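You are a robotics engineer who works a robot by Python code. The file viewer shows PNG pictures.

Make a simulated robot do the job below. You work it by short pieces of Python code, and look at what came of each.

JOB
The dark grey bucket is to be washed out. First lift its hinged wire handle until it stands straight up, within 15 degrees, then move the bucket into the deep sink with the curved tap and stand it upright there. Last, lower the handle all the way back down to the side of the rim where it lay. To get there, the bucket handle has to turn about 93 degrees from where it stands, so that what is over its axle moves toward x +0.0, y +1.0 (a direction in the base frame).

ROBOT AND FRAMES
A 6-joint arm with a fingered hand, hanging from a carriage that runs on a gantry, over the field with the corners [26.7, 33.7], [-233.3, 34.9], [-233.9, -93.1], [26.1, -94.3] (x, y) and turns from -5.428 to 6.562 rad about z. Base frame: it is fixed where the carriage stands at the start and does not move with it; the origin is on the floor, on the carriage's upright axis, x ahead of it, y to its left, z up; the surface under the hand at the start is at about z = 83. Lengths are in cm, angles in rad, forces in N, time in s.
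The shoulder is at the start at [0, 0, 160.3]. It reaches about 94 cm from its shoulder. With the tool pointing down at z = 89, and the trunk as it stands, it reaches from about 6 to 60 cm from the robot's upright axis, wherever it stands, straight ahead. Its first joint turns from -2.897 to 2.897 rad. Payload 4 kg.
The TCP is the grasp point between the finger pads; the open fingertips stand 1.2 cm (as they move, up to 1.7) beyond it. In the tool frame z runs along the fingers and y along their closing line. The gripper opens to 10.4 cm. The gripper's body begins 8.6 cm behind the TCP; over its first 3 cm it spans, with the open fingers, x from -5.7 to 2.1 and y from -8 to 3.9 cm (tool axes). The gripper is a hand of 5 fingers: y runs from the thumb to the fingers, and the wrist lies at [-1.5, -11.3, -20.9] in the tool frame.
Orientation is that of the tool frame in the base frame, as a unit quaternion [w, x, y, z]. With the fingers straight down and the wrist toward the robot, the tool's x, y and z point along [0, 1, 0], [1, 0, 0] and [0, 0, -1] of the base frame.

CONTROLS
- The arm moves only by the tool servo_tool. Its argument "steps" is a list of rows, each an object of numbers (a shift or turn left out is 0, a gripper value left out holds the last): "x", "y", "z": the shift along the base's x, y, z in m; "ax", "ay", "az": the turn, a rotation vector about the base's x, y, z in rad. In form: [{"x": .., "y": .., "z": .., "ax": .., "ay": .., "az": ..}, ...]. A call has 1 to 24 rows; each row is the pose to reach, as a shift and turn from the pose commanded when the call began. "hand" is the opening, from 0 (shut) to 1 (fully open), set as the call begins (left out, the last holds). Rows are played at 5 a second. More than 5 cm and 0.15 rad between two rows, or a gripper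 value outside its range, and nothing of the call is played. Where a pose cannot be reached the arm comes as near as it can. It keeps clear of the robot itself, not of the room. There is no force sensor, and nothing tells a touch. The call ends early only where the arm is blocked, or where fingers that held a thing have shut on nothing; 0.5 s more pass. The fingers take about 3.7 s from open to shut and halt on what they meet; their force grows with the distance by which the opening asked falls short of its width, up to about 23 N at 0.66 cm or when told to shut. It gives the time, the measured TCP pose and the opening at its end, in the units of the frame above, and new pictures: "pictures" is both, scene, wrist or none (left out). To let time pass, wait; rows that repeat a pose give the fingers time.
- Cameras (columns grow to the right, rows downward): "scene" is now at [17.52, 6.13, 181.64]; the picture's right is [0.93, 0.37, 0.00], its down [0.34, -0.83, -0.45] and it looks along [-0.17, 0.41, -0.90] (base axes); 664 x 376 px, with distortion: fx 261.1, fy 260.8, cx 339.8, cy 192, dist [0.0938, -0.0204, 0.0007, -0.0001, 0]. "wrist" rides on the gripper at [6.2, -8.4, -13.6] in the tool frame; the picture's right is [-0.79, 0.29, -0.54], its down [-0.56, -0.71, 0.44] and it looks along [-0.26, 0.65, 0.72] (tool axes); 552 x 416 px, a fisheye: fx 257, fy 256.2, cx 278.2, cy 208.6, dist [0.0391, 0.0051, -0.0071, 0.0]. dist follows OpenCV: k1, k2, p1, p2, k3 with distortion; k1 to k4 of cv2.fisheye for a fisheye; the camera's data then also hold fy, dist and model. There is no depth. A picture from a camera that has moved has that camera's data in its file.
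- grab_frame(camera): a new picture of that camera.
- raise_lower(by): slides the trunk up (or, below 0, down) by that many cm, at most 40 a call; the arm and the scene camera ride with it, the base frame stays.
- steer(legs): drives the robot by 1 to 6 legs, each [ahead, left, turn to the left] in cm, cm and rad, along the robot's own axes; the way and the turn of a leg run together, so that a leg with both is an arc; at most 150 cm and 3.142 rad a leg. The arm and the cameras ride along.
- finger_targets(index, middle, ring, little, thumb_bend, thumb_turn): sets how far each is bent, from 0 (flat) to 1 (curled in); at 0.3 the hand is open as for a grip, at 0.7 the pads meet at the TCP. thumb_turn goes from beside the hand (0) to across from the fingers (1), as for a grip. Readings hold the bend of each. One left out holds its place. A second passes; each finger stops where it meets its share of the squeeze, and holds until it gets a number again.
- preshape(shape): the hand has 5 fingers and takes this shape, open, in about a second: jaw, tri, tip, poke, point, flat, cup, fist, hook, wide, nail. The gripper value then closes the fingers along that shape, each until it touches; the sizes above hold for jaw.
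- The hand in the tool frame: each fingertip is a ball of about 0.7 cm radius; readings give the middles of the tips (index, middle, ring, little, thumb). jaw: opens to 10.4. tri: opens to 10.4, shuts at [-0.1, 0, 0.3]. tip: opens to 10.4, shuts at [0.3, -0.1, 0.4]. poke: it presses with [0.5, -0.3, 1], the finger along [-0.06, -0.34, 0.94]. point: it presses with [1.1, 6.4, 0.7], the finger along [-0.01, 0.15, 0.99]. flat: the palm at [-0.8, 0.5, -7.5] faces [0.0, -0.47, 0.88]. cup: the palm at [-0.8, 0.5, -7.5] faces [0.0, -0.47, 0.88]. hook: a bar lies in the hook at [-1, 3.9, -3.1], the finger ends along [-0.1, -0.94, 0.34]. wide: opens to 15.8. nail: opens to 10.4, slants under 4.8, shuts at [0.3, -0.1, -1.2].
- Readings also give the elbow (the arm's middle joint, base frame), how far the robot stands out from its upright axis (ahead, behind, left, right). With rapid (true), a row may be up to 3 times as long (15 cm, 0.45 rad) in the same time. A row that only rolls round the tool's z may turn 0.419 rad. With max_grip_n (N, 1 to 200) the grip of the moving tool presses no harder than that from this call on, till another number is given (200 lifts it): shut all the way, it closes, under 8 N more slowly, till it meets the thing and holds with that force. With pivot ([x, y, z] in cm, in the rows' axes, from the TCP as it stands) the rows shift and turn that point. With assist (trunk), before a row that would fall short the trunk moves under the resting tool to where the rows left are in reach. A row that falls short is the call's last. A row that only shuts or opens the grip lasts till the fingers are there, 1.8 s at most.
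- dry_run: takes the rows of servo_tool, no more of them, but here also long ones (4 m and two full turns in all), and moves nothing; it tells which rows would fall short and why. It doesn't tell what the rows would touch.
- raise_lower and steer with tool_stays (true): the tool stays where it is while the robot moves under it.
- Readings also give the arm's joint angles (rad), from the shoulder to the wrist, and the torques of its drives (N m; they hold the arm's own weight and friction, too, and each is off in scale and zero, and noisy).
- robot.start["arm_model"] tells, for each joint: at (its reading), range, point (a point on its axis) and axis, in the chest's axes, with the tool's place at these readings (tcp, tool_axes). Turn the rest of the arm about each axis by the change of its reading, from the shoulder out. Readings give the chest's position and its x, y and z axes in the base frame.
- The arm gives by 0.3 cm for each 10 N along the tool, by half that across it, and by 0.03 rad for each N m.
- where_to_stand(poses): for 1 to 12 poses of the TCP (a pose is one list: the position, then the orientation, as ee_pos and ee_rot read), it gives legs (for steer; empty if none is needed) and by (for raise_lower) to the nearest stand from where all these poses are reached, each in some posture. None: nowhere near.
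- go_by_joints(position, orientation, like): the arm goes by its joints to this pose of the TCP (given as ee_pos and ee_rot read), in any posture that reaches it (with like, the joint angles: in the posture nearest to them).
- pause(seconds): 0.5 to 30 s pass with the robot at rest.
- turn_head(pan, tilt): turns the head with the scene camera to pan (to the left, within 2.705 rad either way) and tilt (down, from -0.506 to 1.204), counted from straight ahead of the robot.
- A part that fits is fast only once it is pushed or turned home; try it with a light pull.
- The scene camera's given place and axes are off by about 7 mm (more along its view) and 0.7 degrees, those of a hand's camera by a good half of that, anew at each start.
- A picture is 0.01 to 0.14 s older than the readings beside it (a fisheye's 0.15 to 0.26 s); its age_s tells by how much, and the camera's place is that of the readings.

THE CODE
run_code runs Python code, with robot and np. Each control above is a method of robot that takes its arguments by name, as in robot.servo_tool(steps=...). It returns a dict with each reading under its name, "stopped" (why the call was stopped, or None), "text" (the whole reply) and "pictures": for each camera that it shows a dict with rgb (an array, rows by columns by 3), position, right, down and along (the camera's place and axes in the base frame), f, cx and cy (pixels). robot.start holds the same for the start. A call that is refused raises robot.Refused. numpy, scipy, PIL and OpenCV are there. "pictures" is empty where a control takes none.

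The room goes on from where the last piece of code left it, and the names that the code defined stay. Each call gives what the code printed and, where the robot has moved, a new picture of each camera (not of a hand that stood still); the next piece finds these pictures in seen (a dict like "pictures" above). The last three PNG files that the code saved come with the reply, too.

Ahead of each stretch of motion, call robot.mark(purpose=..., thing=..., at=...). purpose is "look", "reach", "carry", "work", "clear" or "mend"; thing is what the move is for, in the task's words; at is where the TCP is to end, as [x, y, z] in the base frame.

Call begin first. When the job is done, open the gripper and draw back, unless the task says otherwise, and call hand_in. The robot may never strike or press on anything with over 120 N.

Request:
begin()

```text
The code runs in /workdir/runs/start0.
clock: 0.0
ee_pos: [15.23, 45.63, 98.14]
ee_rot: [-0.001, 0.707, 0.707, 0.0]
grip_width: 10.36
shape: jaw
bend: [0.3, 0.3, 0.3, 0.3, 0.3, 0.98]
fingertips: [[1.1, 5.7, 0.3], [-1.04, 5.82, 0.48], [-3.13, 5.92, 0.01], [-5.58, 5.5, -1.84], [0.03, -5.92, 0.17]]
joint angles: [-1.66, 0.426, 0.0, 0.953, 1.405, -0.918, 0.319]
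joint torques: [0.54, 16.09, 0.3, 6.26, 0.54, 0.88, -0.02]
elbow: [-1.74, 18.95, 127.67]
trunk travel left (down, up): [-55.3, 4.5]
robot x, y, heading: [-0.24, -0.17, 0.007]
stands out: [26.6, 9.4, 53.5, 9.4]
chest position: [-0.03, 0.01, 160.38]
chest axes: [[1.0, 0.0, 0.0], [0.0, 1.0, 0.0], [0.0, 0.0, 1.0]]
head pan, tilt: [1.955, 1.108]
at 0 s; pictures: scene, wrist
```

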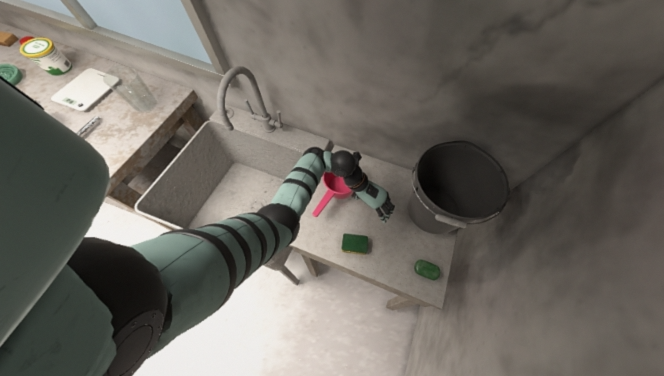

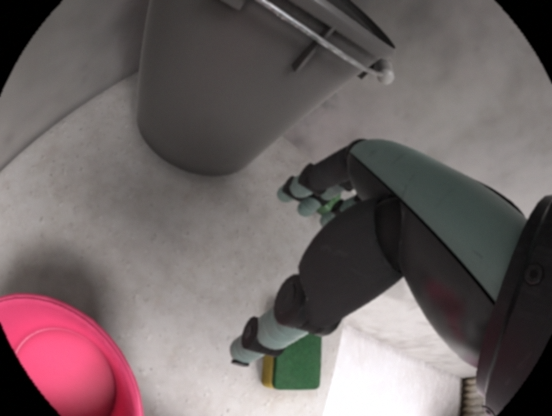

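```python
import cv2, json
from PIL import Image
s=robot.start
print(s.keys())
for k,v in s['pictures'].items():
    print(k,{a:(b if a!='rgb' else b.shape) for a,b in v.items()})
print(s['arm_model'])
def save(img,name,scale=1,crop=None):
    if crop is not None:
        x0,y0,x1,y1=crop; img=img[y0:y1,x0:x1]
    img=cv2.resize(img,None,fx=scale,fy=scale,interpolation=cv2.INTER_CUBIC)
    Image.fromarray(img).save(name)
P0=s['pictures']
save(P0['scene']['rgb'],'a.png',2.5)
save(P0['scene']['rgb'],'b.png',7,(390,120,530,260))
save(P0['wrist']['rgb'],'c.png',2.5)
```

```text
dict_keys(['stopped', 'text', 'clock', 'ee_pos', 'ee_rot', 'grip_width', 'shape', 'bend', 'fingertips', 'joint angles', 'joint torques', 'elbow', 'trunk travel left (down, up)', 'robot x, y, heading', 'stands out', 'chest position', 'chest axes', 'head pan, tilt', 'pictures', 'arm_model'])
scene {'position': array([ 17.52,   6.13, 181.64]), 'right': array([0.9272, 0.3746, 0.    ]), 'down': array([ 0.3354, -0.8301, -0.4455]), 'along': array([-0.1669,  0.413 , -0.8953]), 'f': 261.1, 'cx': 339.8, 'cy': 192.0, 'fy': 260.8, 'dist': array([ 0.0938, -0.0204,  0.0007, -0.0001,  0.    ]), 'model': 'radial', 'age_s': 0.034, 'rgb': (376, 664, 3)}
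wrist {'position': array([  6.73,  51.85, 111.75]), 'right': array([ 0.288 , -0.7901,  0.5411]), 'down': array([-0.7059, -0.557 , -0.4376]), 'along': array([ 0.6471, -0.2559, -0.7181]), 'f': 257.0, 'cx': 278.2, 'cy': 208.6, 'fy': 256.2, 'dist': array([ 0.0391,  0.0051, -0.0071,  0.    ]), 'model': 'fisheye', 'age_s': 0.218, 'rgb': (416, 552, 3)}
{'at': [-1.65894, 0.42638, 0.0, 0.95225, 1.40447, -0.91787, 0.31852], 'range': [[-2.86234, 2.86234], [-1.15192, 2.16421], [0.0, 0.0], [0.03491, 2.56563], [-1.46608, 1.46608], [-2.00713, 2.00713], [-3.00197, 3.00197]], 'point': [[0.0, 0.0, 10.28], [0.0, 0.0, 0.0], [-0.41, 4.65, -10.27], [-1.67, 18.89, -32.67], [-3.73, 42.22, -41.05], [3.84, 44.16, -41.3], [8.05, 44.16, -46.89]], 'axis': [[0.0, 0.0, -1.0], [0.9961, 0.088, 0.0], [0.0, 0.0, 0.0], [0.9961, 0.088, 0.0], [0.0168, -0.1902, -0.9816], [0.2501, -0.9497, 0.1883], [0.6015, 0.0, -0.7989]], 'slides': [False, False, False, False, False, False, False], 'tcp': [15.17, 45.66, -62.23], 'tool_axes': [[0.0001, 1.0, 0.0], [1.0, -0.0001, -0.0004], [-0.0004, 0.0, -1.0]]}
at 0 s; pictures: a.png, b.png, c.png
```

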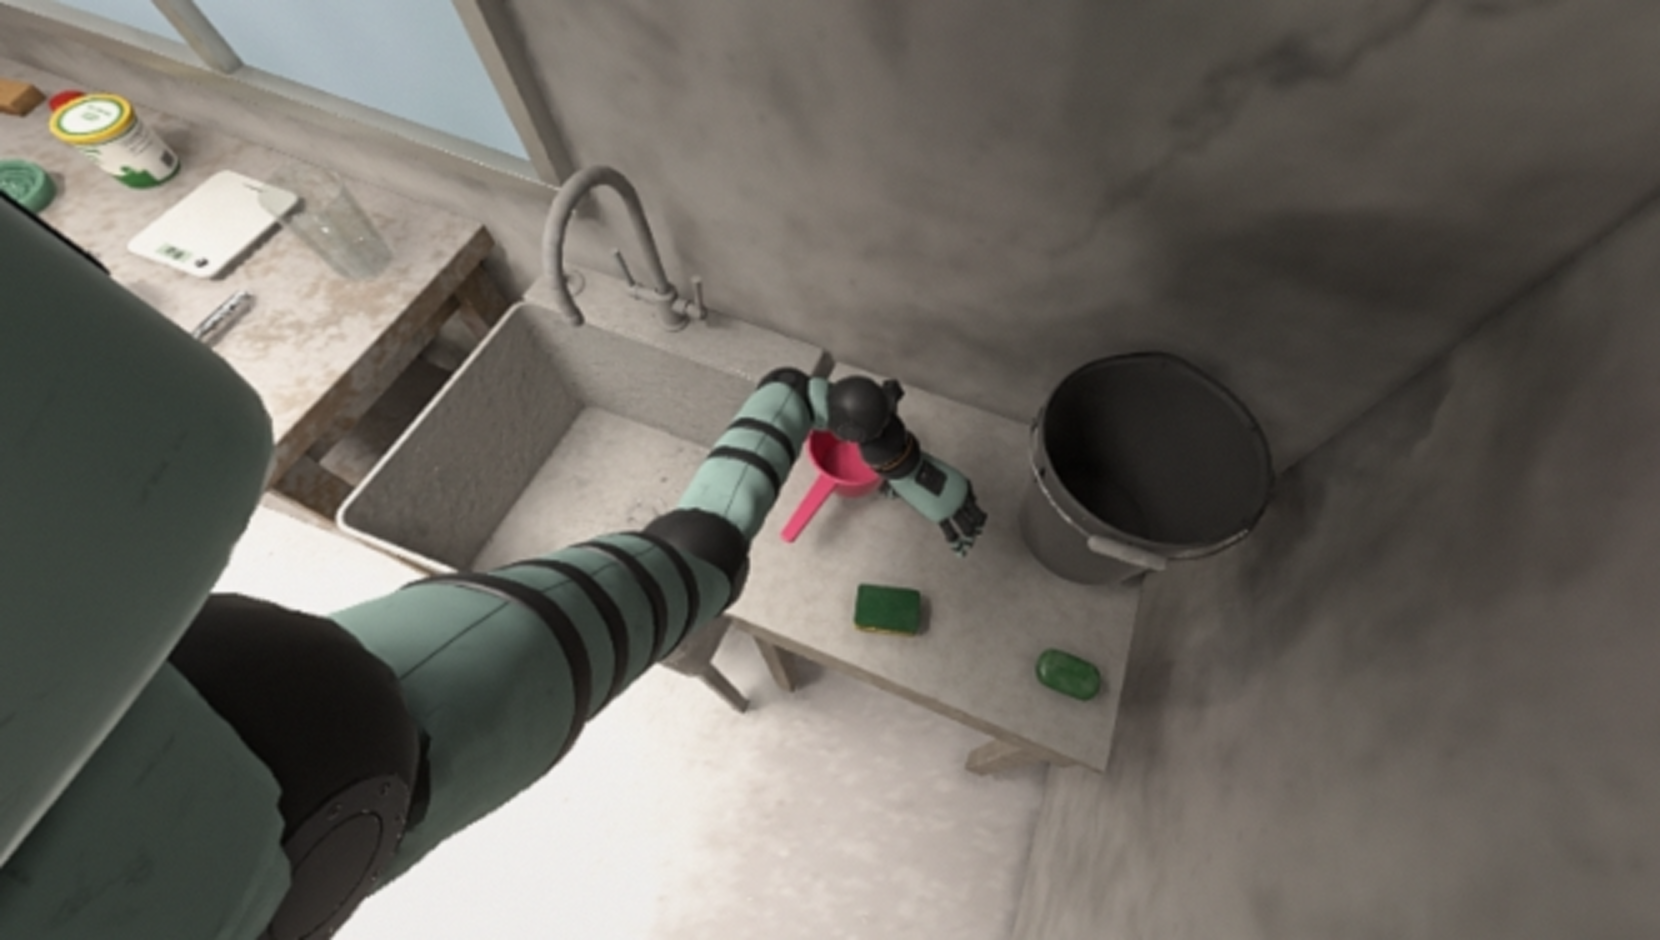

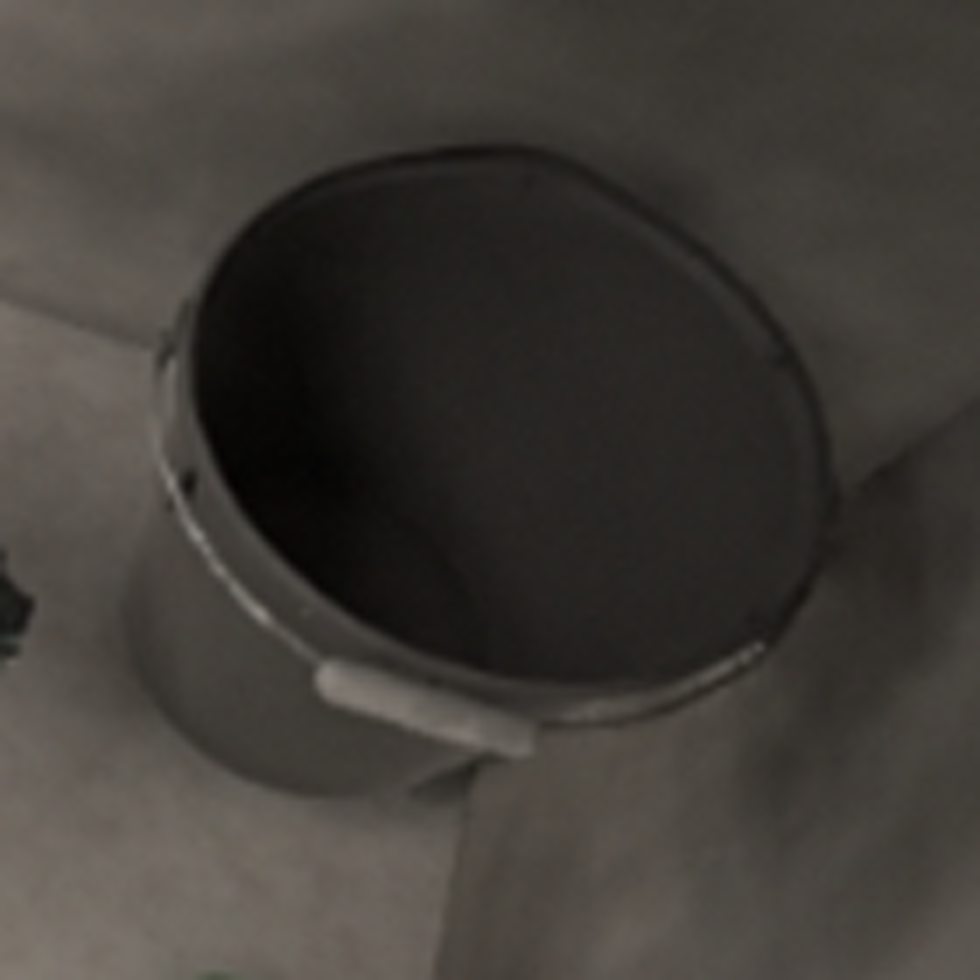

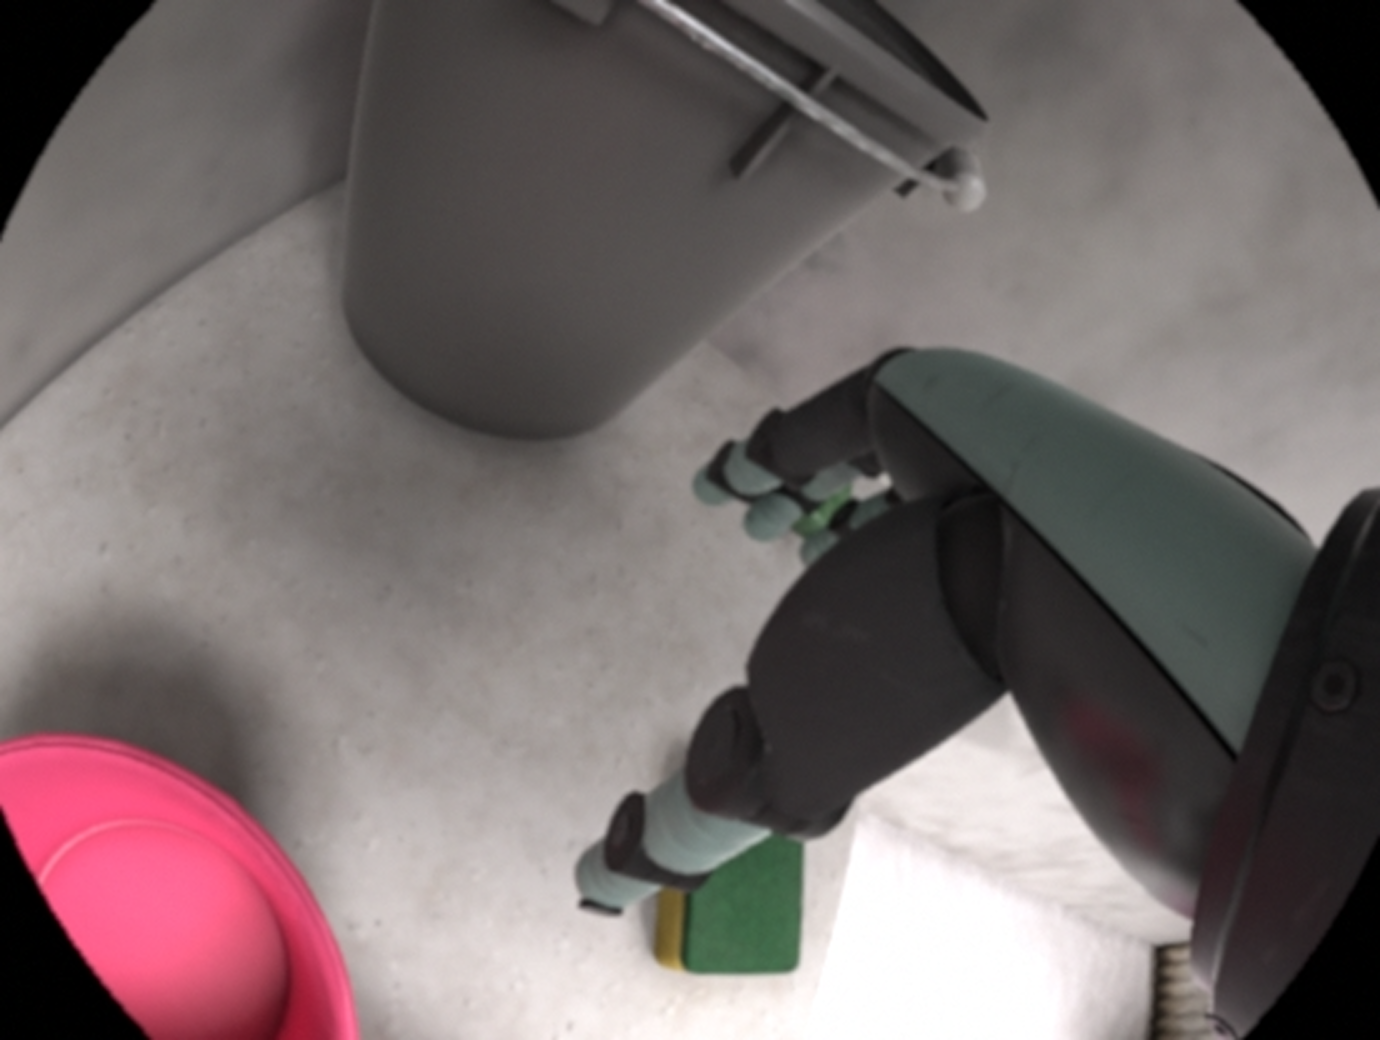

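```python
from scipy.spatial.transform import Rotation as Rot
from scipy.optimize import least_squares
np.set_printoptions(precision=2,suppress=True,linewidth=160)
def Kof(c): return np.array([[c['f'],0,c['cx']],[0,c.get('fy',c['f']),c['cy']],[0,0,1.]])
def Rc(c): return np.array([c['right'],c['down'],c['along']]).T
def ray(c,u,v):
    p=np.array([[[u,v]]],float)
    if c['model']=='fisheye':
        xd=(u-c['cx'])/c['f']; yd=(v-c['cy'])/c['fy']; td=np.hypot(xd,yd); th=td; k=c['dist']
        for _ in range(30):
            th=td/(1+k[0]*th**2+k[1]*th**4+k[2]*th**6+k[3]*th**8)
        d=np.array([np.sin(th)*xd/td,np.sin(th)*yd/td,np.cos(th)])
    else:
        q=cv2.undistortPointsIter(p,Kof(c),np.array(c['dist']),None,None,(3,100,1e-9))[0,0]
        d=np.array([q[0],q[1],1.])
    d=Rc(c)@d
    return np.array(c['position'],float),d/np.linalg.norm(d)
def proj(c,P):
    P=np.atleast_2d(np.array(P,float)); Q=(P-np.array(c['position']))@Rc(c)
    k=c['dist']
    if c['model']=='fisheye':
        r=np.hypot(Q[:,0],Q[:,1]); th=np.arctan2(r,Q[:,2]); th=np.minimum(th,1.5)
        td=th*(1+k[0]*th**2+k[1]*th**4+k[2]*th**6+k[3]*th**8)
        x=td*Q[:,0]/r;y=td*Q[:,1]/r
    else:
        a=Q[:,0]/Q[:,2];b=Q[:,1]/Q[:,2];r2=a*a+b*b
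        f=1+k[0]*r2+k[1]*r2**2+k[4]*r2**3
        x=a*f+2*k[2]*a*b+k[3]*(r2+2*a*a); y=b*f+k[2]*(r2+2*b*b)+2*k[3]*a*b
    return np.stack([c['f']*x+c['cx'],c.get('fy',c['f'])*y+c['cy']],1)
def onz(c,u,v,z):
    o,d=ray(c,u,v); return o+d*(z-o[2])/d[2]
def tri(rays):
    A=np.zeros((3,3));b=np.zeros(3)
    for o,d in rays:
        M=np.eye(3)-np.outer(d,d);A+=M;b+=M@o
    p=np.linalg.solve(A,b)
    return p,[round(float(np.linalg.norm(np.cross(p-o,d))),2) for o,d in rays]
def px(u,v,scale,x0=0,y0=0): return ((u+.5)/scale-.5+x0,(v+.5)/scale-.5+y0)
S0=P0['scene'];W0=P0['wrist']
print('grip near end',tri([ray(S0,*px(333,680,7,390,120)),ray(W0,*px(965,192,2.5))]))
print('sponge corner',tri([ray(S0,*px(857,623,2.5)),ray(W0,*px(797,970,2.5))]))
print('sponge corner',tri([ray(S0,*px(859,586,2.5)),ray(W0,*px(688,970,2.5))]))
for n,p in dict(tabFR=(1107,767),tabFL=(727,610),tabBL=(835,362),tabB=(1030,425),tabR=(1143,580)).items():
    print(n,onz(S0,*px(*p,2.5),83))
for z in (83,86,90):
  for n,p in dict(sFL=(338,520),sBL=(522,303),sF=(450,572),sB=(755,378),ledgeBR=(825,350),tapbase=(675,323)).items():
    print(z,n,onz(S0,*px(*p,2.5),z))
```

```text
grip near end (array([ 34.12,  44.42, 106.98]), [0.53, 0.53])
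sponge corner (array([ 9.59, 29.01, 85.88]), [0.24, 0.24])
sponge corner (array([ 7.9 , 34.58, 85.13]), [0.42, 0.42])
tabFR [47.56 24.51 83.  ]
tabFL [-10.05  24.14  83.  ]
tabBL [-12.69  73.36  83.  ]
tabB [24.2  73.53 83.  ]
tabR [47.37 52.69 83.  ]
83 sFL [-72.77  15.21  83.  ]
83 sBL [-72.63  63.28  83.  ]
83 sF [-51.87  14.2   83.  ]
83 sB [-24.82  64.56  83.  ]
83 ledgeBR [-15.47  75.19  83.  ]
83 tapbase [-44.18  70.19  83.  ]
86 sFL [-70.03  14.93  86.  ]
86 sBL [-69.89  61.54  86.  ]
86 sF [-49.76  13.95  86.  ]
86 sB [-23.54  62.78  86.  ]
86 ledgeBR [-14.47  73.09  86.  ]
86 tapbase [-42.3   68.24  86.  ]
90 sFL [-66.36  14.56  90.  ]
90 sBL [-66.23  59.22  90.  ]
90 sF [-46.95  13.63  90.  ]
90 sB [-21.82  60.41  90.  ]
90 ledgeBR [-13.13  70.29  90.  ]
90 tapbase [-39.8   65.65  90.  ]
at 0 s; pictures: none, as the robot has not moved
```

```python
def avg(cam,n=6):
    fr=[robot.grab_frame(camera=cam)['pictures'][cam] for _ in range(n)]
    c=dict(fr[-1]); c['rgb']=np.mean([f['rgb'].astype(float) for f in fr],0).round().astype(np.uint8); return c
def gam(img,g=0.55): return (255*(img/255.)**g).astype(np.uint8)
def stretch(img,lo,hi): return (255*np.clip((img.astype(float)-lo)/(hi-lo),0,1)).astype(np.uint8)
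S0=avg('scene');W0=avg('wrist')
save(stretch(S0['rgb'],0,150),'b.png',9,(395,130,520,245))
save(gam(W0['rgb'],0.8),'c.png',4.5,(120,0,420,200))
save(S0['rgb'],'a.png',6,(120,55,350,245))
print(S0['position'],W0['position'])
```

```text
[ 17.52   6.13 181.64] [  6.73  51.85 111.75]
at 0 s; pictures: b.png, c.png, a.png
```

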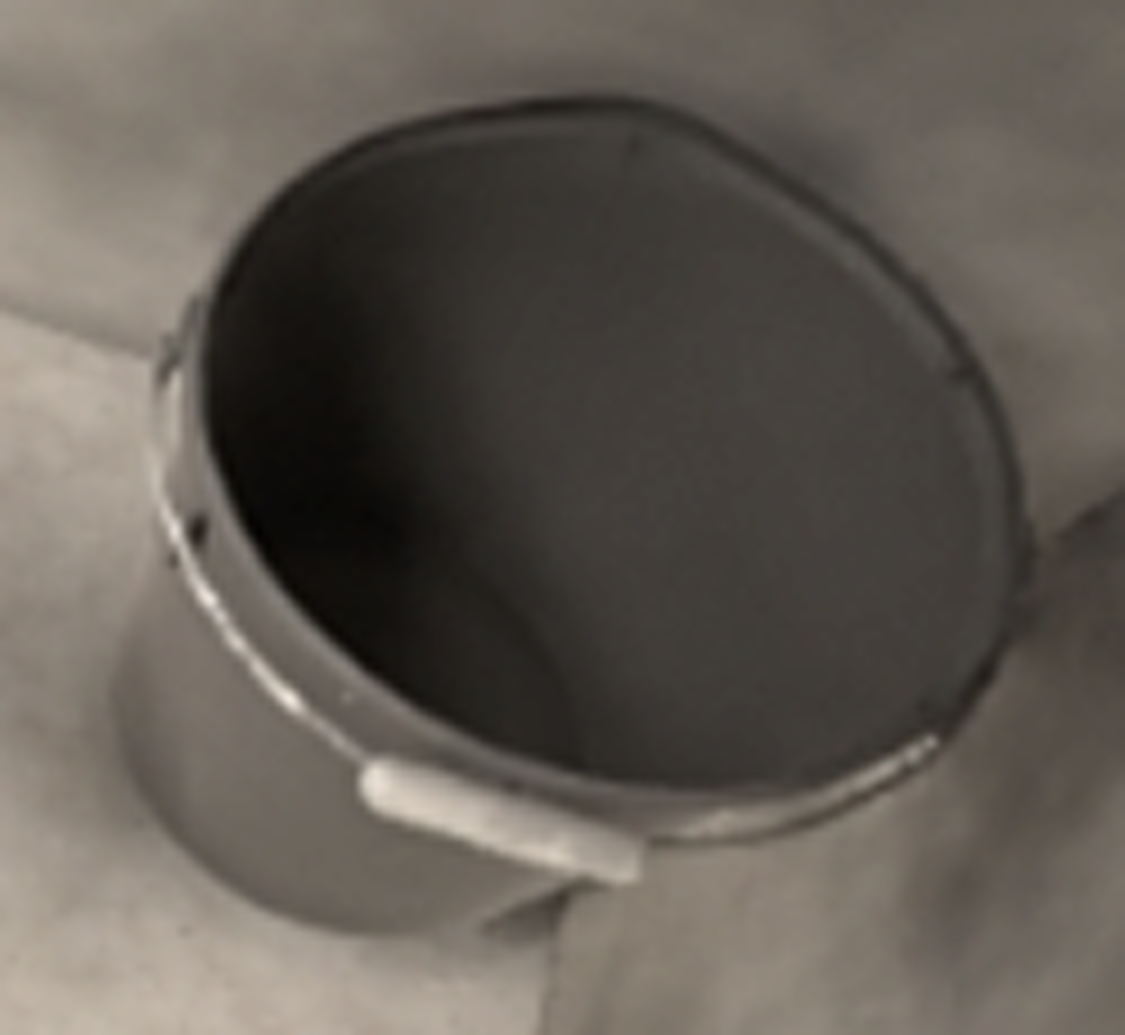

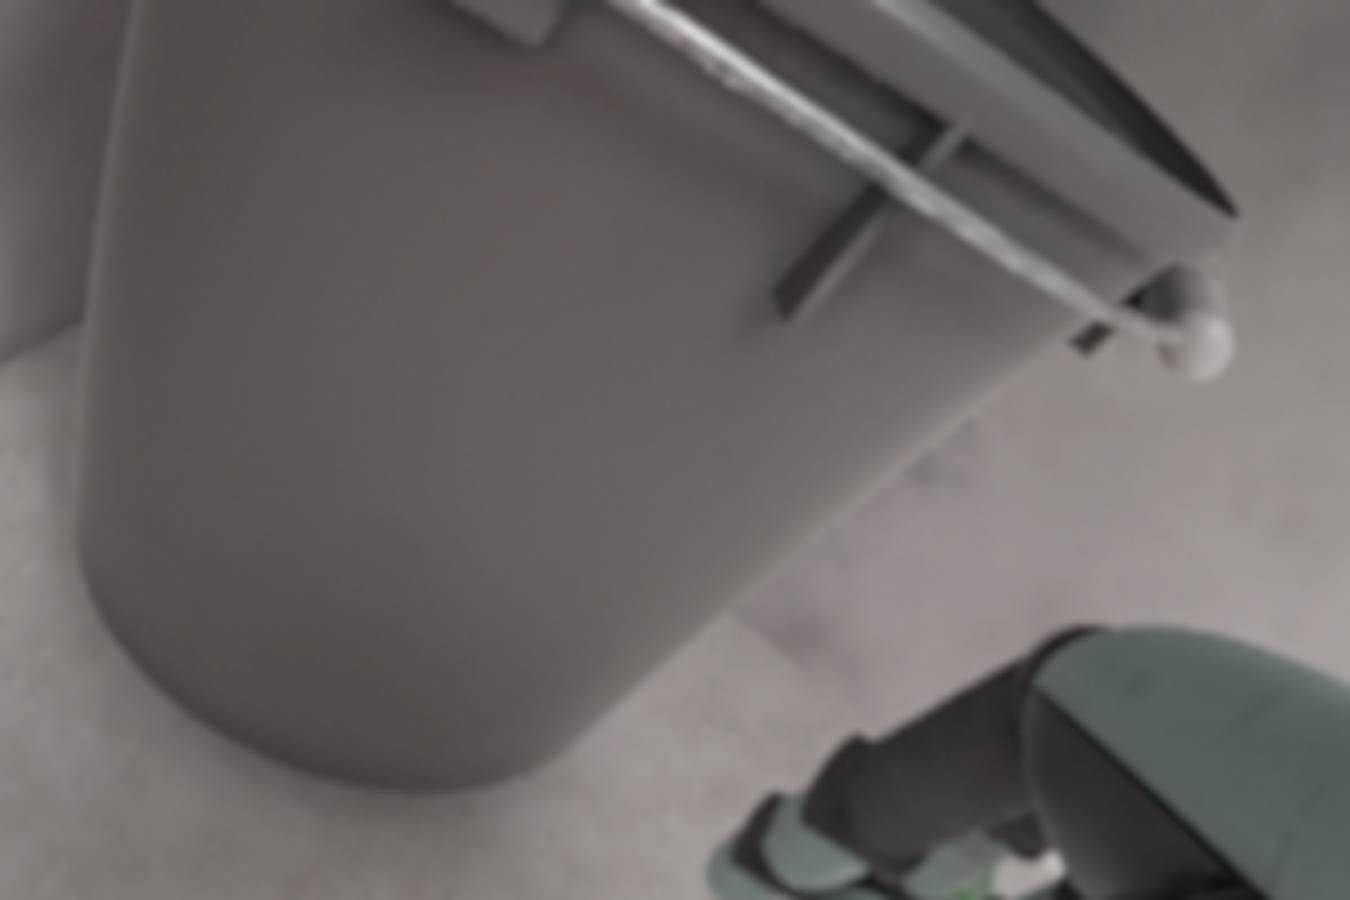

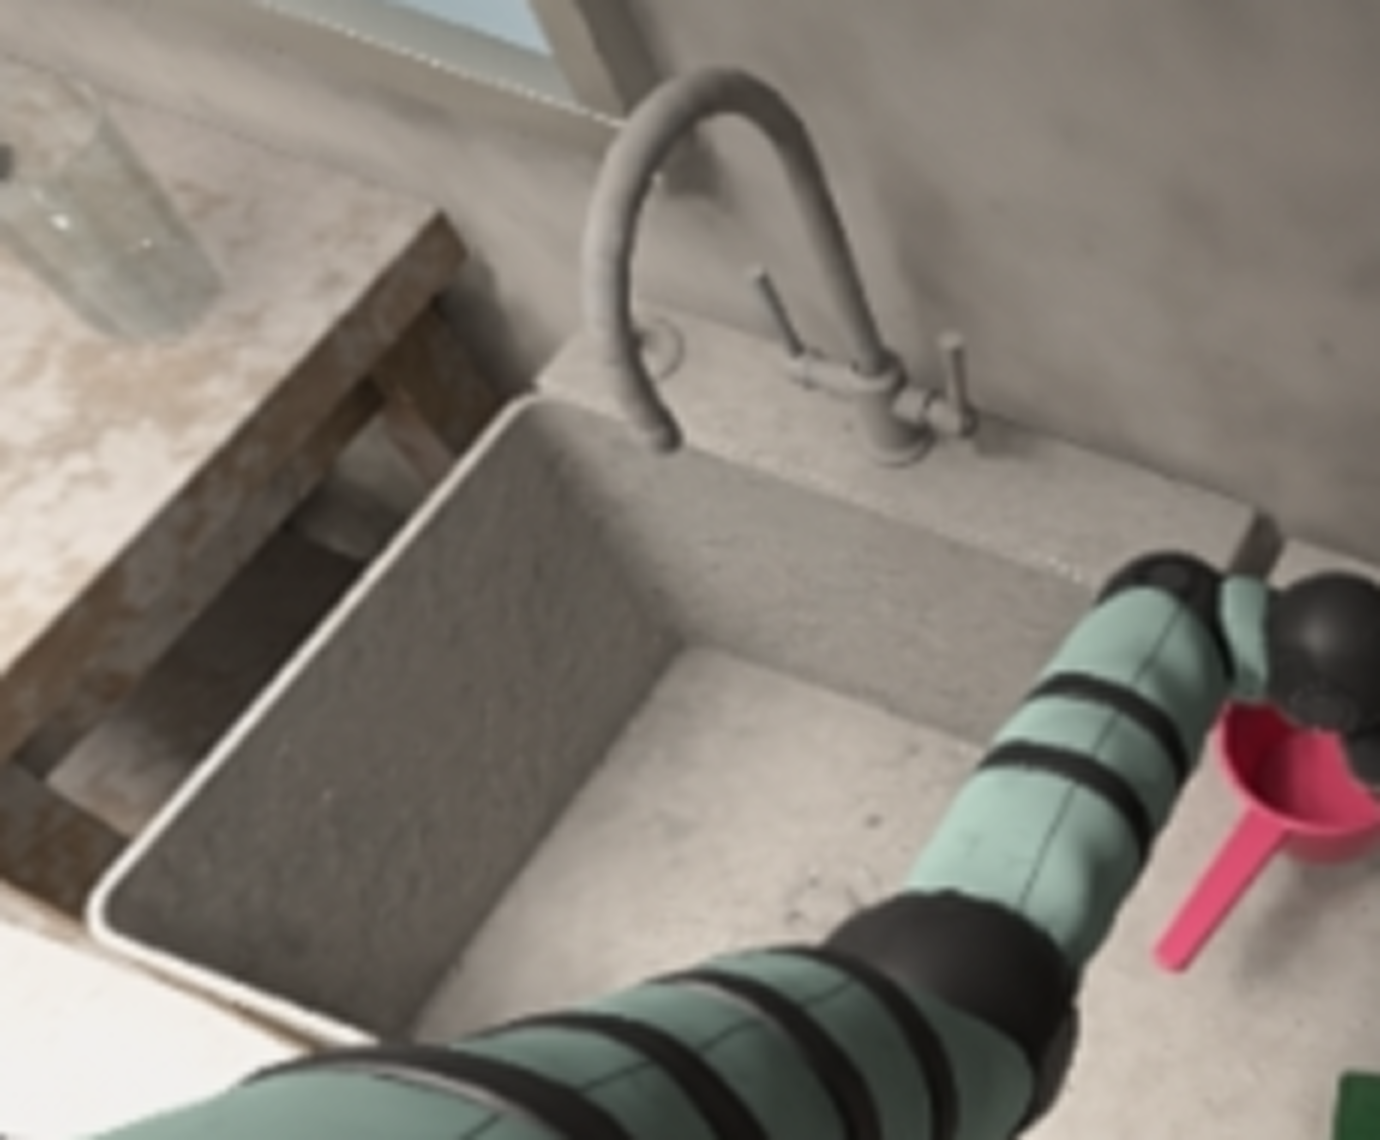

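```python
sb=[px(u,v,9,395,130) for u,v in [(112,700),(135,775),(200,860),(280,915),(370,935),(440,925)]]
wb=[px(u,v,4.5,120,0) for u,v in [(78,540),(100,610),(160,680),(250,745),(350,785),(430,793),(520,775)]]
sr=[px(u,v,9,395,130) for u,v in [(200,380),(220,492),(286,608),(397,709),(518,766),(680,798),(822,783),(1025,540),(980,382),(917,280),(275,195),(212,292),(985,665)]]
wr=[px(u,v,4.5,120,0) for u,v in [(905,0),(1060,98),(1233,213),(1035,0),(1140,103)]]
th=np.linspace(0,2*np.pi,1441)
def circ(x,y,z,r): return np.stack([x+r*np.cos(th),y+r*np.sin(th),z+0*th],1)
def dcurve(c,C,pts):
    q=proj(c,C); out=[]
    a=q[:-1];b=q[1:];ab=b-a;L=(ab**2).sum(1)+1e-12
    for p in pts:
        t=np.clip(((p-a)*ab).sum(1)/L,0,1); d=np.linalg.norm(a+ab*t[:,None]-p,axis=1); i=d.argmin()
        out.append(d[i]*np.sign(ab[i,0]*(p[1]-a[i,1])-ab[i,1]*(p[0]-a[i,0])))
    return np.array(out)
for nm,c,pts in (('s',S0,sb),('w',W0,wb)):
    r=least_squares(lambda p:dcurve(c,circ(p[0],p[1],83,p[2]),pts),[37,58,9]); print(nm,r.x,r.fun)
r=least_squares(lambda p:np.r_[dcurve(S0,circ(*p),sb),dcurve(W0,circ(*p),wb)],[37,58,83,9]); print(r.x,r.fun)
for z in (107,109,111):
    r=least_squares(lambda p:dcurve(S0,circ(p[0],p[1],z,p[2]),sr),[37,58,13]); print(z,r.x,r.fun)
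r=least_squares(lambda p:np.r_[dcurve(S0,circ(*p),sr),dcurve(W0,circ(*p),wr)],[37.5,58,110,13]); print(r.x,r.fun)
for z in (106,107,108):
  print(z,[onz(S0,*px(u,v,9,395,130),z) for u,v in [(362,780),(640,865),(168,350),(158,450),(205,595),(290,700),(720,832),(930,742)]])
print('rib top',tri([ray(S0,*px(200,518,9,395,130)),ray(W0,*px(962,128,4.5,120,0))]))
print('rib bot',tri([ray(S0,*px(172,562,9,395,130)),ray(W0,*px(795,320,4.5,120,0))]))
# check cameras with fingertips
def Rq(q): return Rot.from_quat([q[1],q[2],q[3],q[0]])
def tips(r): return np.array(r['ee_pos'])+Rq(r['ee_rot']).apply(np.array(r['fingertips']))
def overlay(c,name,scale,crop,curves=(),pts=(),g=0.8):
    x0,y0,x1,y1=crop if crop else (0,0,c['rgb'].shape[1],c['rgb'].shape[0])
    img=cv2.resize(gam(c['rgb'],g)[y0:y1,x0:x1],None,fx=scale,fy=scale,interpolation=cv2.INTER_CUBIC)
    f=lambda P:((proj(c,P)-[x0,y0]+.5)*scale-.5).round().astype(np.int32)
    cols=[(255,0,0),(0,255,0),(0,120,255),(255,255,0),(255,0,255),(0,255,255)]
    for i,C in enumerate(curves): cv2.polylines(img,[f(C)],False,cols[i%6],1)
    if len(pts):
        for q in f(pts): cv2.circle(img,tuple(int(a) for a in q),3,(255,0,0),-1)
    Image.fromarray(img).save(name)
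overlay(S0,'a.png',12,(350,170,420,240),pts=tips(s))
overlay(W0,'b.png',2.5,None,pts=tips(s))
```

```text
s [36.83 58.58 10.11] [ 0.2  -0.23 -0.26  0.3   0.23 -0.23]
w [38.64 59.58 10.57] [ 0.05  0.35 -0.63 -0.29  0.55  0.34 -0.35]
[37.51 59.03 84.82 10.69] [ 1.96  2.05  2.01  2.05  1.05 -0.48 -0.62  0.52 -0.07  0.14  0.36 -0.66 -2.89]
107 [37.83 60.1  13.99] [-0.37 -0.52 -0.31  0.   -0.19  0.06  0.52  0.1  -0.95 -0.03  0.83  0.36  0.33]
109 [37.29 58.65 13.61] [-0.37 -0.52 -0.31  0.   -0.19  0.06  0.52  0.1  -0.95 -0.03  0.83  0.36  0.33]
111 [36.74 57.21 13.24] [-0.37 -0.52 -0.31  0.   -0.19  0.06  0.52  0.1  -0.95 -0.03  0.83  0.36  0.33]
[ 37.06  58.05 109.9   13.42] [-0.18 -0.29 -0.06  0.25  0.05  0.28  0.7   0.1  -1.01 -0.1   0.9   0.5   0.42  0.49 -2.34 -2.37  0.24 -1.01]
106 [array([ 33.43,  44.23, 106.  ]), array([ 42.41,  44.69, 106.  ]), array([ 22.98,  58.48, 106.  ]), array([ 23.77,  54.19, 106.  ]), array([ 26.83,  49.08, 106.  ]), array([ 30.52,  46.22, 106.  ]), array([ 44.59,  46.84, 106.  ]), array([ 50.34,  52.7 , 106.  ])]
107 [array([ 33.22,  43.73, 107.  ]), array([ 42.08,  44.18, 107.  ]), array([ 22.91,  57.79, 107.  ]), array([ 23.68,  53.55, 107.  ]), array([ 26.7 ,  48.51, 107.  ]), array([ 30.35,  45.69, 107.  ]), array([ 44.23,  46.3 , 107.  ]), array([ 49.91,  52.08, 107.  ])]
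108 [array([ 33.01,  43.22, 108.  ]), array([ 41.75,  43.67, 108.  ]), array([ 22.84,  57.1 , 108.  ]), array([ 23.6 ,  52.92, 108.  ]), array([ 26.58,  47.94, 108.  ]), array([ 30.18,  45.16, 108.  ]), array([ 43.87,  45.76, 108.  ]), array([ 49.48,  51.47, 108.  ])]
rib top (array([ 25.72,  51.41, 108.33]), [0.69, 0.69])
rib bot (array([ 25.74,  51.61, 104.12]), [0.53, 0.53])
at 0 s; pictures: a.png, b.png
```

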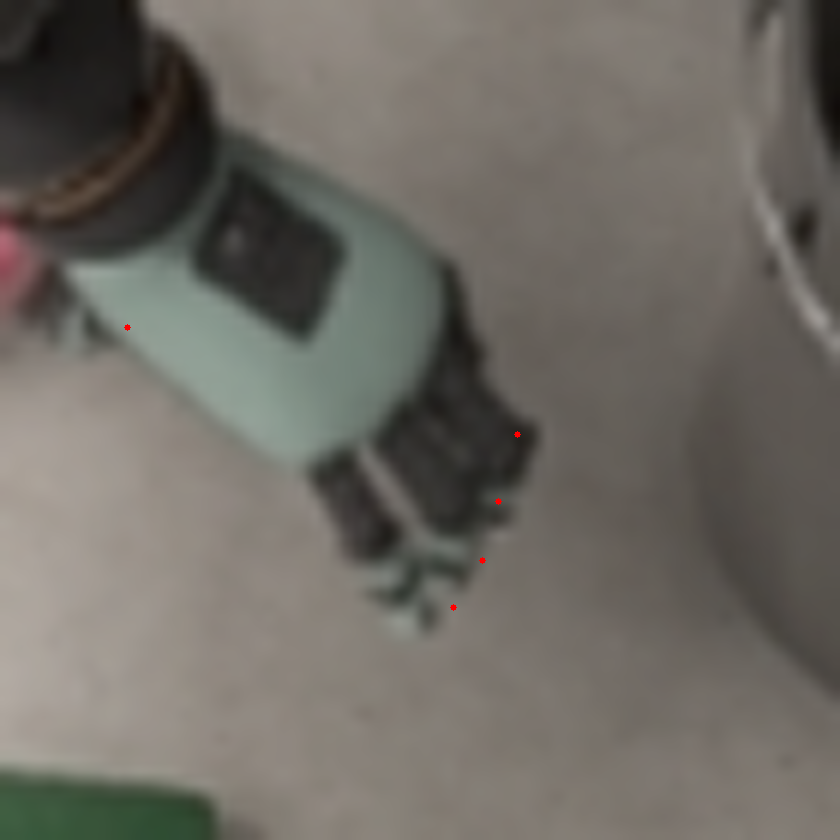

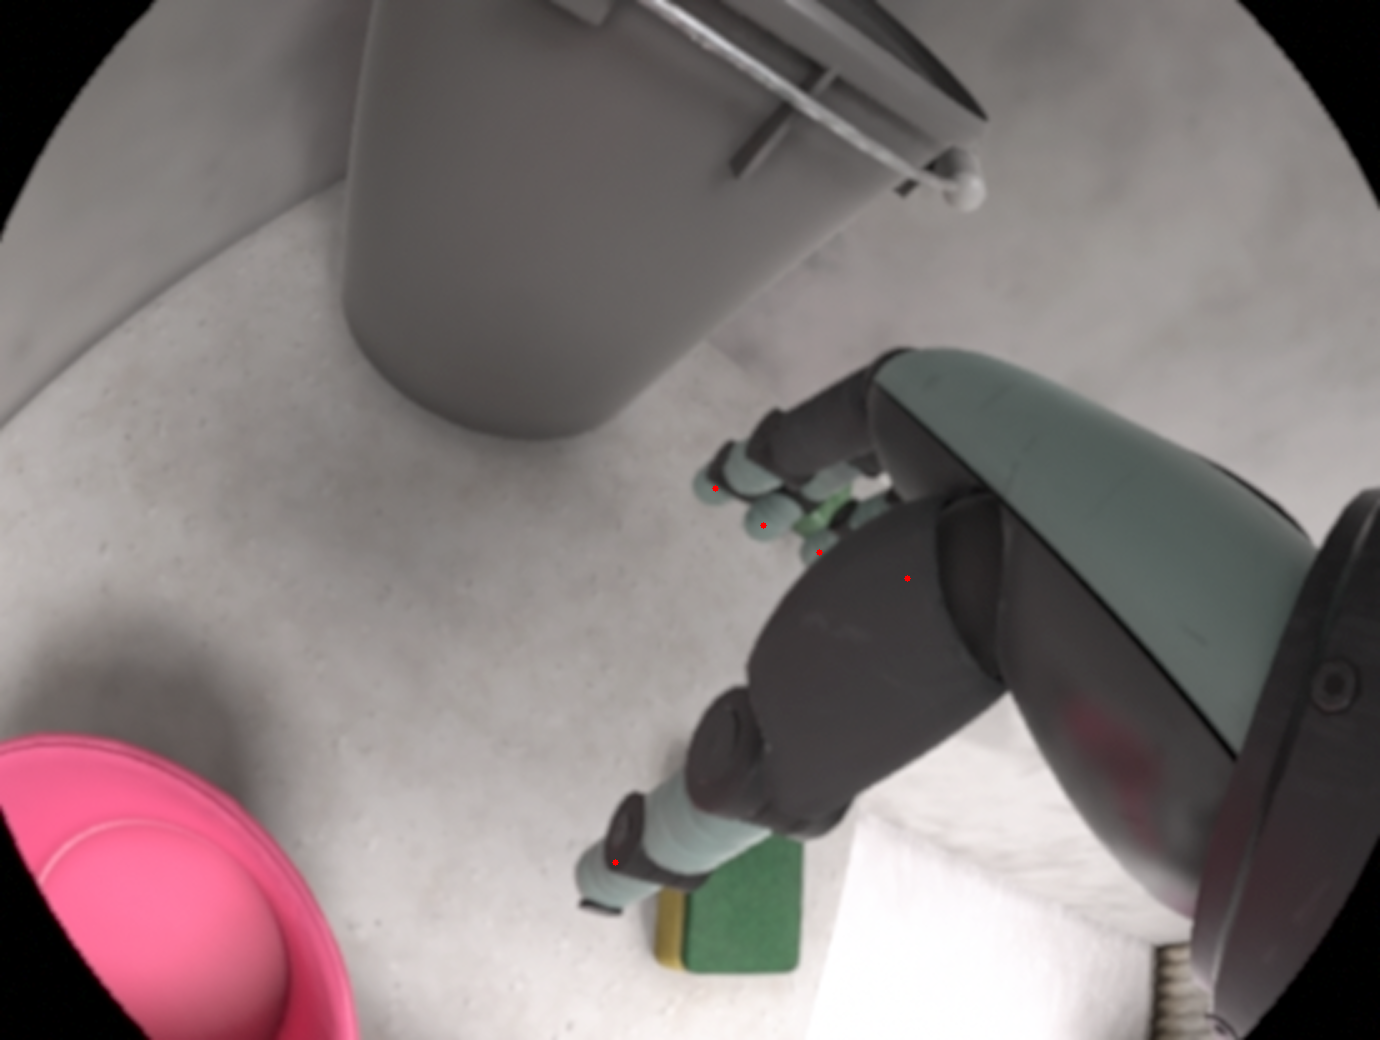

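```python
def corr(c,w,t=(0,0,0)):
    c=dict(c); R=Rc(c); c['position']=np.array(c['position'])+R@np.array(t); R=R@Rot.from_rotvec(w).as_matrix()
    c['right'],c['down'],c['along']=R.T; return c
T=tips(s)
obs=[(T[4],px(76,335,12,350,170)),(T[3],px(405,618,12,350,170))]
pairs=[(px(200,518,9,395,130),px(962,128,4.5,120,0)),(px(172,562,9,395,130),px(795,320,4.5,120,0)),(px(385,786,9,395,130),px(1197,345,4.5,120,0)),(px(857,623,2.5),px(797,970,2.5)),(px(859,586,2.5),px(688,970,2.5))]
def res(p):
    c=corr(S0,p[:3],p[3:6]); out=[]
    for P,uv in obs: out+=list((proj(c,P)[0]-uv)/0.7)
    for a,b in pairs:
        o1,d1=ray(c,*a);o2,d2=ray(W0,*b);n=np.cross(d1,d2);out.append((o1-o2)@n/np.linalg.norm(n)/0.4)
    return np.r_[out,p[:3]/0.01,p[3:6]/0.5]
r=least_squares(res,np.zeros(6)); CS=r.x; print(CS*[100,100,100,1,1,1],r.fun)
def SC(c): return corr(c,CS[:3],CS[3:6])
S=SC(S0)
for a,b in pairs: print(tri([ray(S,*a),ray(W0,*b)]))
r=least_squares(lambda p:np.r_[dcurve(S,circ(*p),sb),dcurve(W0,circ(*p),wb)],[37,58,83,9]); print(r.x,r.fun)
r=least_squares(lambda p:np.r_[dcurve(S,circ(*p),sr),dcurve(W0,circ(*p),wr)],[37.5,58,110,13]); print(r.x,r.fun)
def onp(c,uv,ax,val):
    o,d=ray(c,*uv); return o+d*(val-o[ax])/d[ax]
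k=lambda u,v:px(u,v,6,120,55)
print('table back',onz(S,*k(1290,538),83),onz(S,*px(1030,425,2.5),83),onz(W0,*px(150,305,2.5),83),onz(W0,*px(340,183,2.5),83))
print('ledge BR',onp(S,k(1255,512),1,74))
print('corner',onp(S,px(1400,380,2.5),1,75),onp(S,px(1600,230,2.5),1,75),onz(S,*px(1045,790,2.5),0))
zr=85.5
for n,p in dict(FL=(100,915),BL=(530,400),F=(370,1045),B=(1090,585),L=(300,655),tap=(897,440)).items(): print(n,onz(S,*k(*p),zr))
for z in (54,58,62): print(z,[onz(S,*k(*p),z) for p in [(690,645),(410,1040),(980,752),(850,915)]])
xt=onz(S,*k(897,440),zr)[0]
for p in [(870,360),(790,140),(720,90),(640,145),(605,280),(630,385),(668,440)]: print('tap',onp(S,k(*p),0,xt))
```

```text
[ 0.33  0.97  0.25  0.35 -0.15 -0.26] [ 0.93  0.83  0.36  0.3   1.33  0.2   0.29 -1.62 -0.78  0.33  0.97  0.25  0.69 -0.3  -0.52]
(array([ 26.76,  51.78, 108.39]), [0.27, 0.27])
(array([ 26.77,  52.03, 104.01]), [0.04, 0.04])
(array([ 35.11,  44.62, 107.08]), [0.06, 0.06])
(array([10.08, 29.64, 86.46]), [0.32, 0.32])
(array([ 8.43, 35.18, 85.87]), [0.16, 0.16])
[38.07 59.47 83.42 10.32] [-0.21 -0.49 -0.38  0.22  0.13 -0.37  0.17  0.35 -0.7  -0.34  0.56  0.45 -0.05]
[ 38.36  59.11 109.79  13.64] [-0.33 -0.35 -0.07  0.23 -0.    0.15  0.52  0.08 -0.9   0.04  0.67  0.29  0.27  0.99 -1.54 -0.78  0.66 -0.37]
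table back [-11.19  74.94  83.  ] [25.59 74.73 83.  ] [22.91 74.63 83.  ] [39.3  74.64 83.  ]
ledge BR [-13.63  74.    86.15]
corner [ 61.86  75.   114.42] [ 61.85  75.   136.75] [61.68 30.02  0.  ]
FL [-69.14  16.64  85.5 ]
BL [-69.34  62.92  85.5 ]
F [-48.58  15.27  85.5 ]
B [-22.58  63.65  85.5 ]
L [-70.45  37.35  85.5 ]
tap [-42.06  70.3   85.5 ]
54 [array([-67.69,  61.77,  54.  ]), array([-67.61,  19.69,  54.  ]), array([-37.15,  61.53,  54.  ]), array([-40.08,  42.64,  54.  ])]
58 [array([-65.01,  60.04,  58.  ]), array([-64.94,  19.28,  58.  ]), array([-35.43,  59.81,  58.  ]), array([-38.27,  41.51,  58.  ])]
62 [array([-62.34,  58.3 ,  62.  ]), array([-62.27,  18.86,  62.  ]), array([-33.71,  58.08,  62.  ]), array([-36.45,  40.37,  62.  ])]
tap [-42.06  70.48  93.9 ]
tap [-42.06  70.43 112.56]
tap [-42.06  66.47 118.88]
tap [-42.06  59.43 120.64]
tap [-42.06  53.16 116.85]
tap [-42.06  51.19 110.79]
tap [-42.06  51.62 105.65]
at 0 s; pictures: none, as the robot has not moved
```

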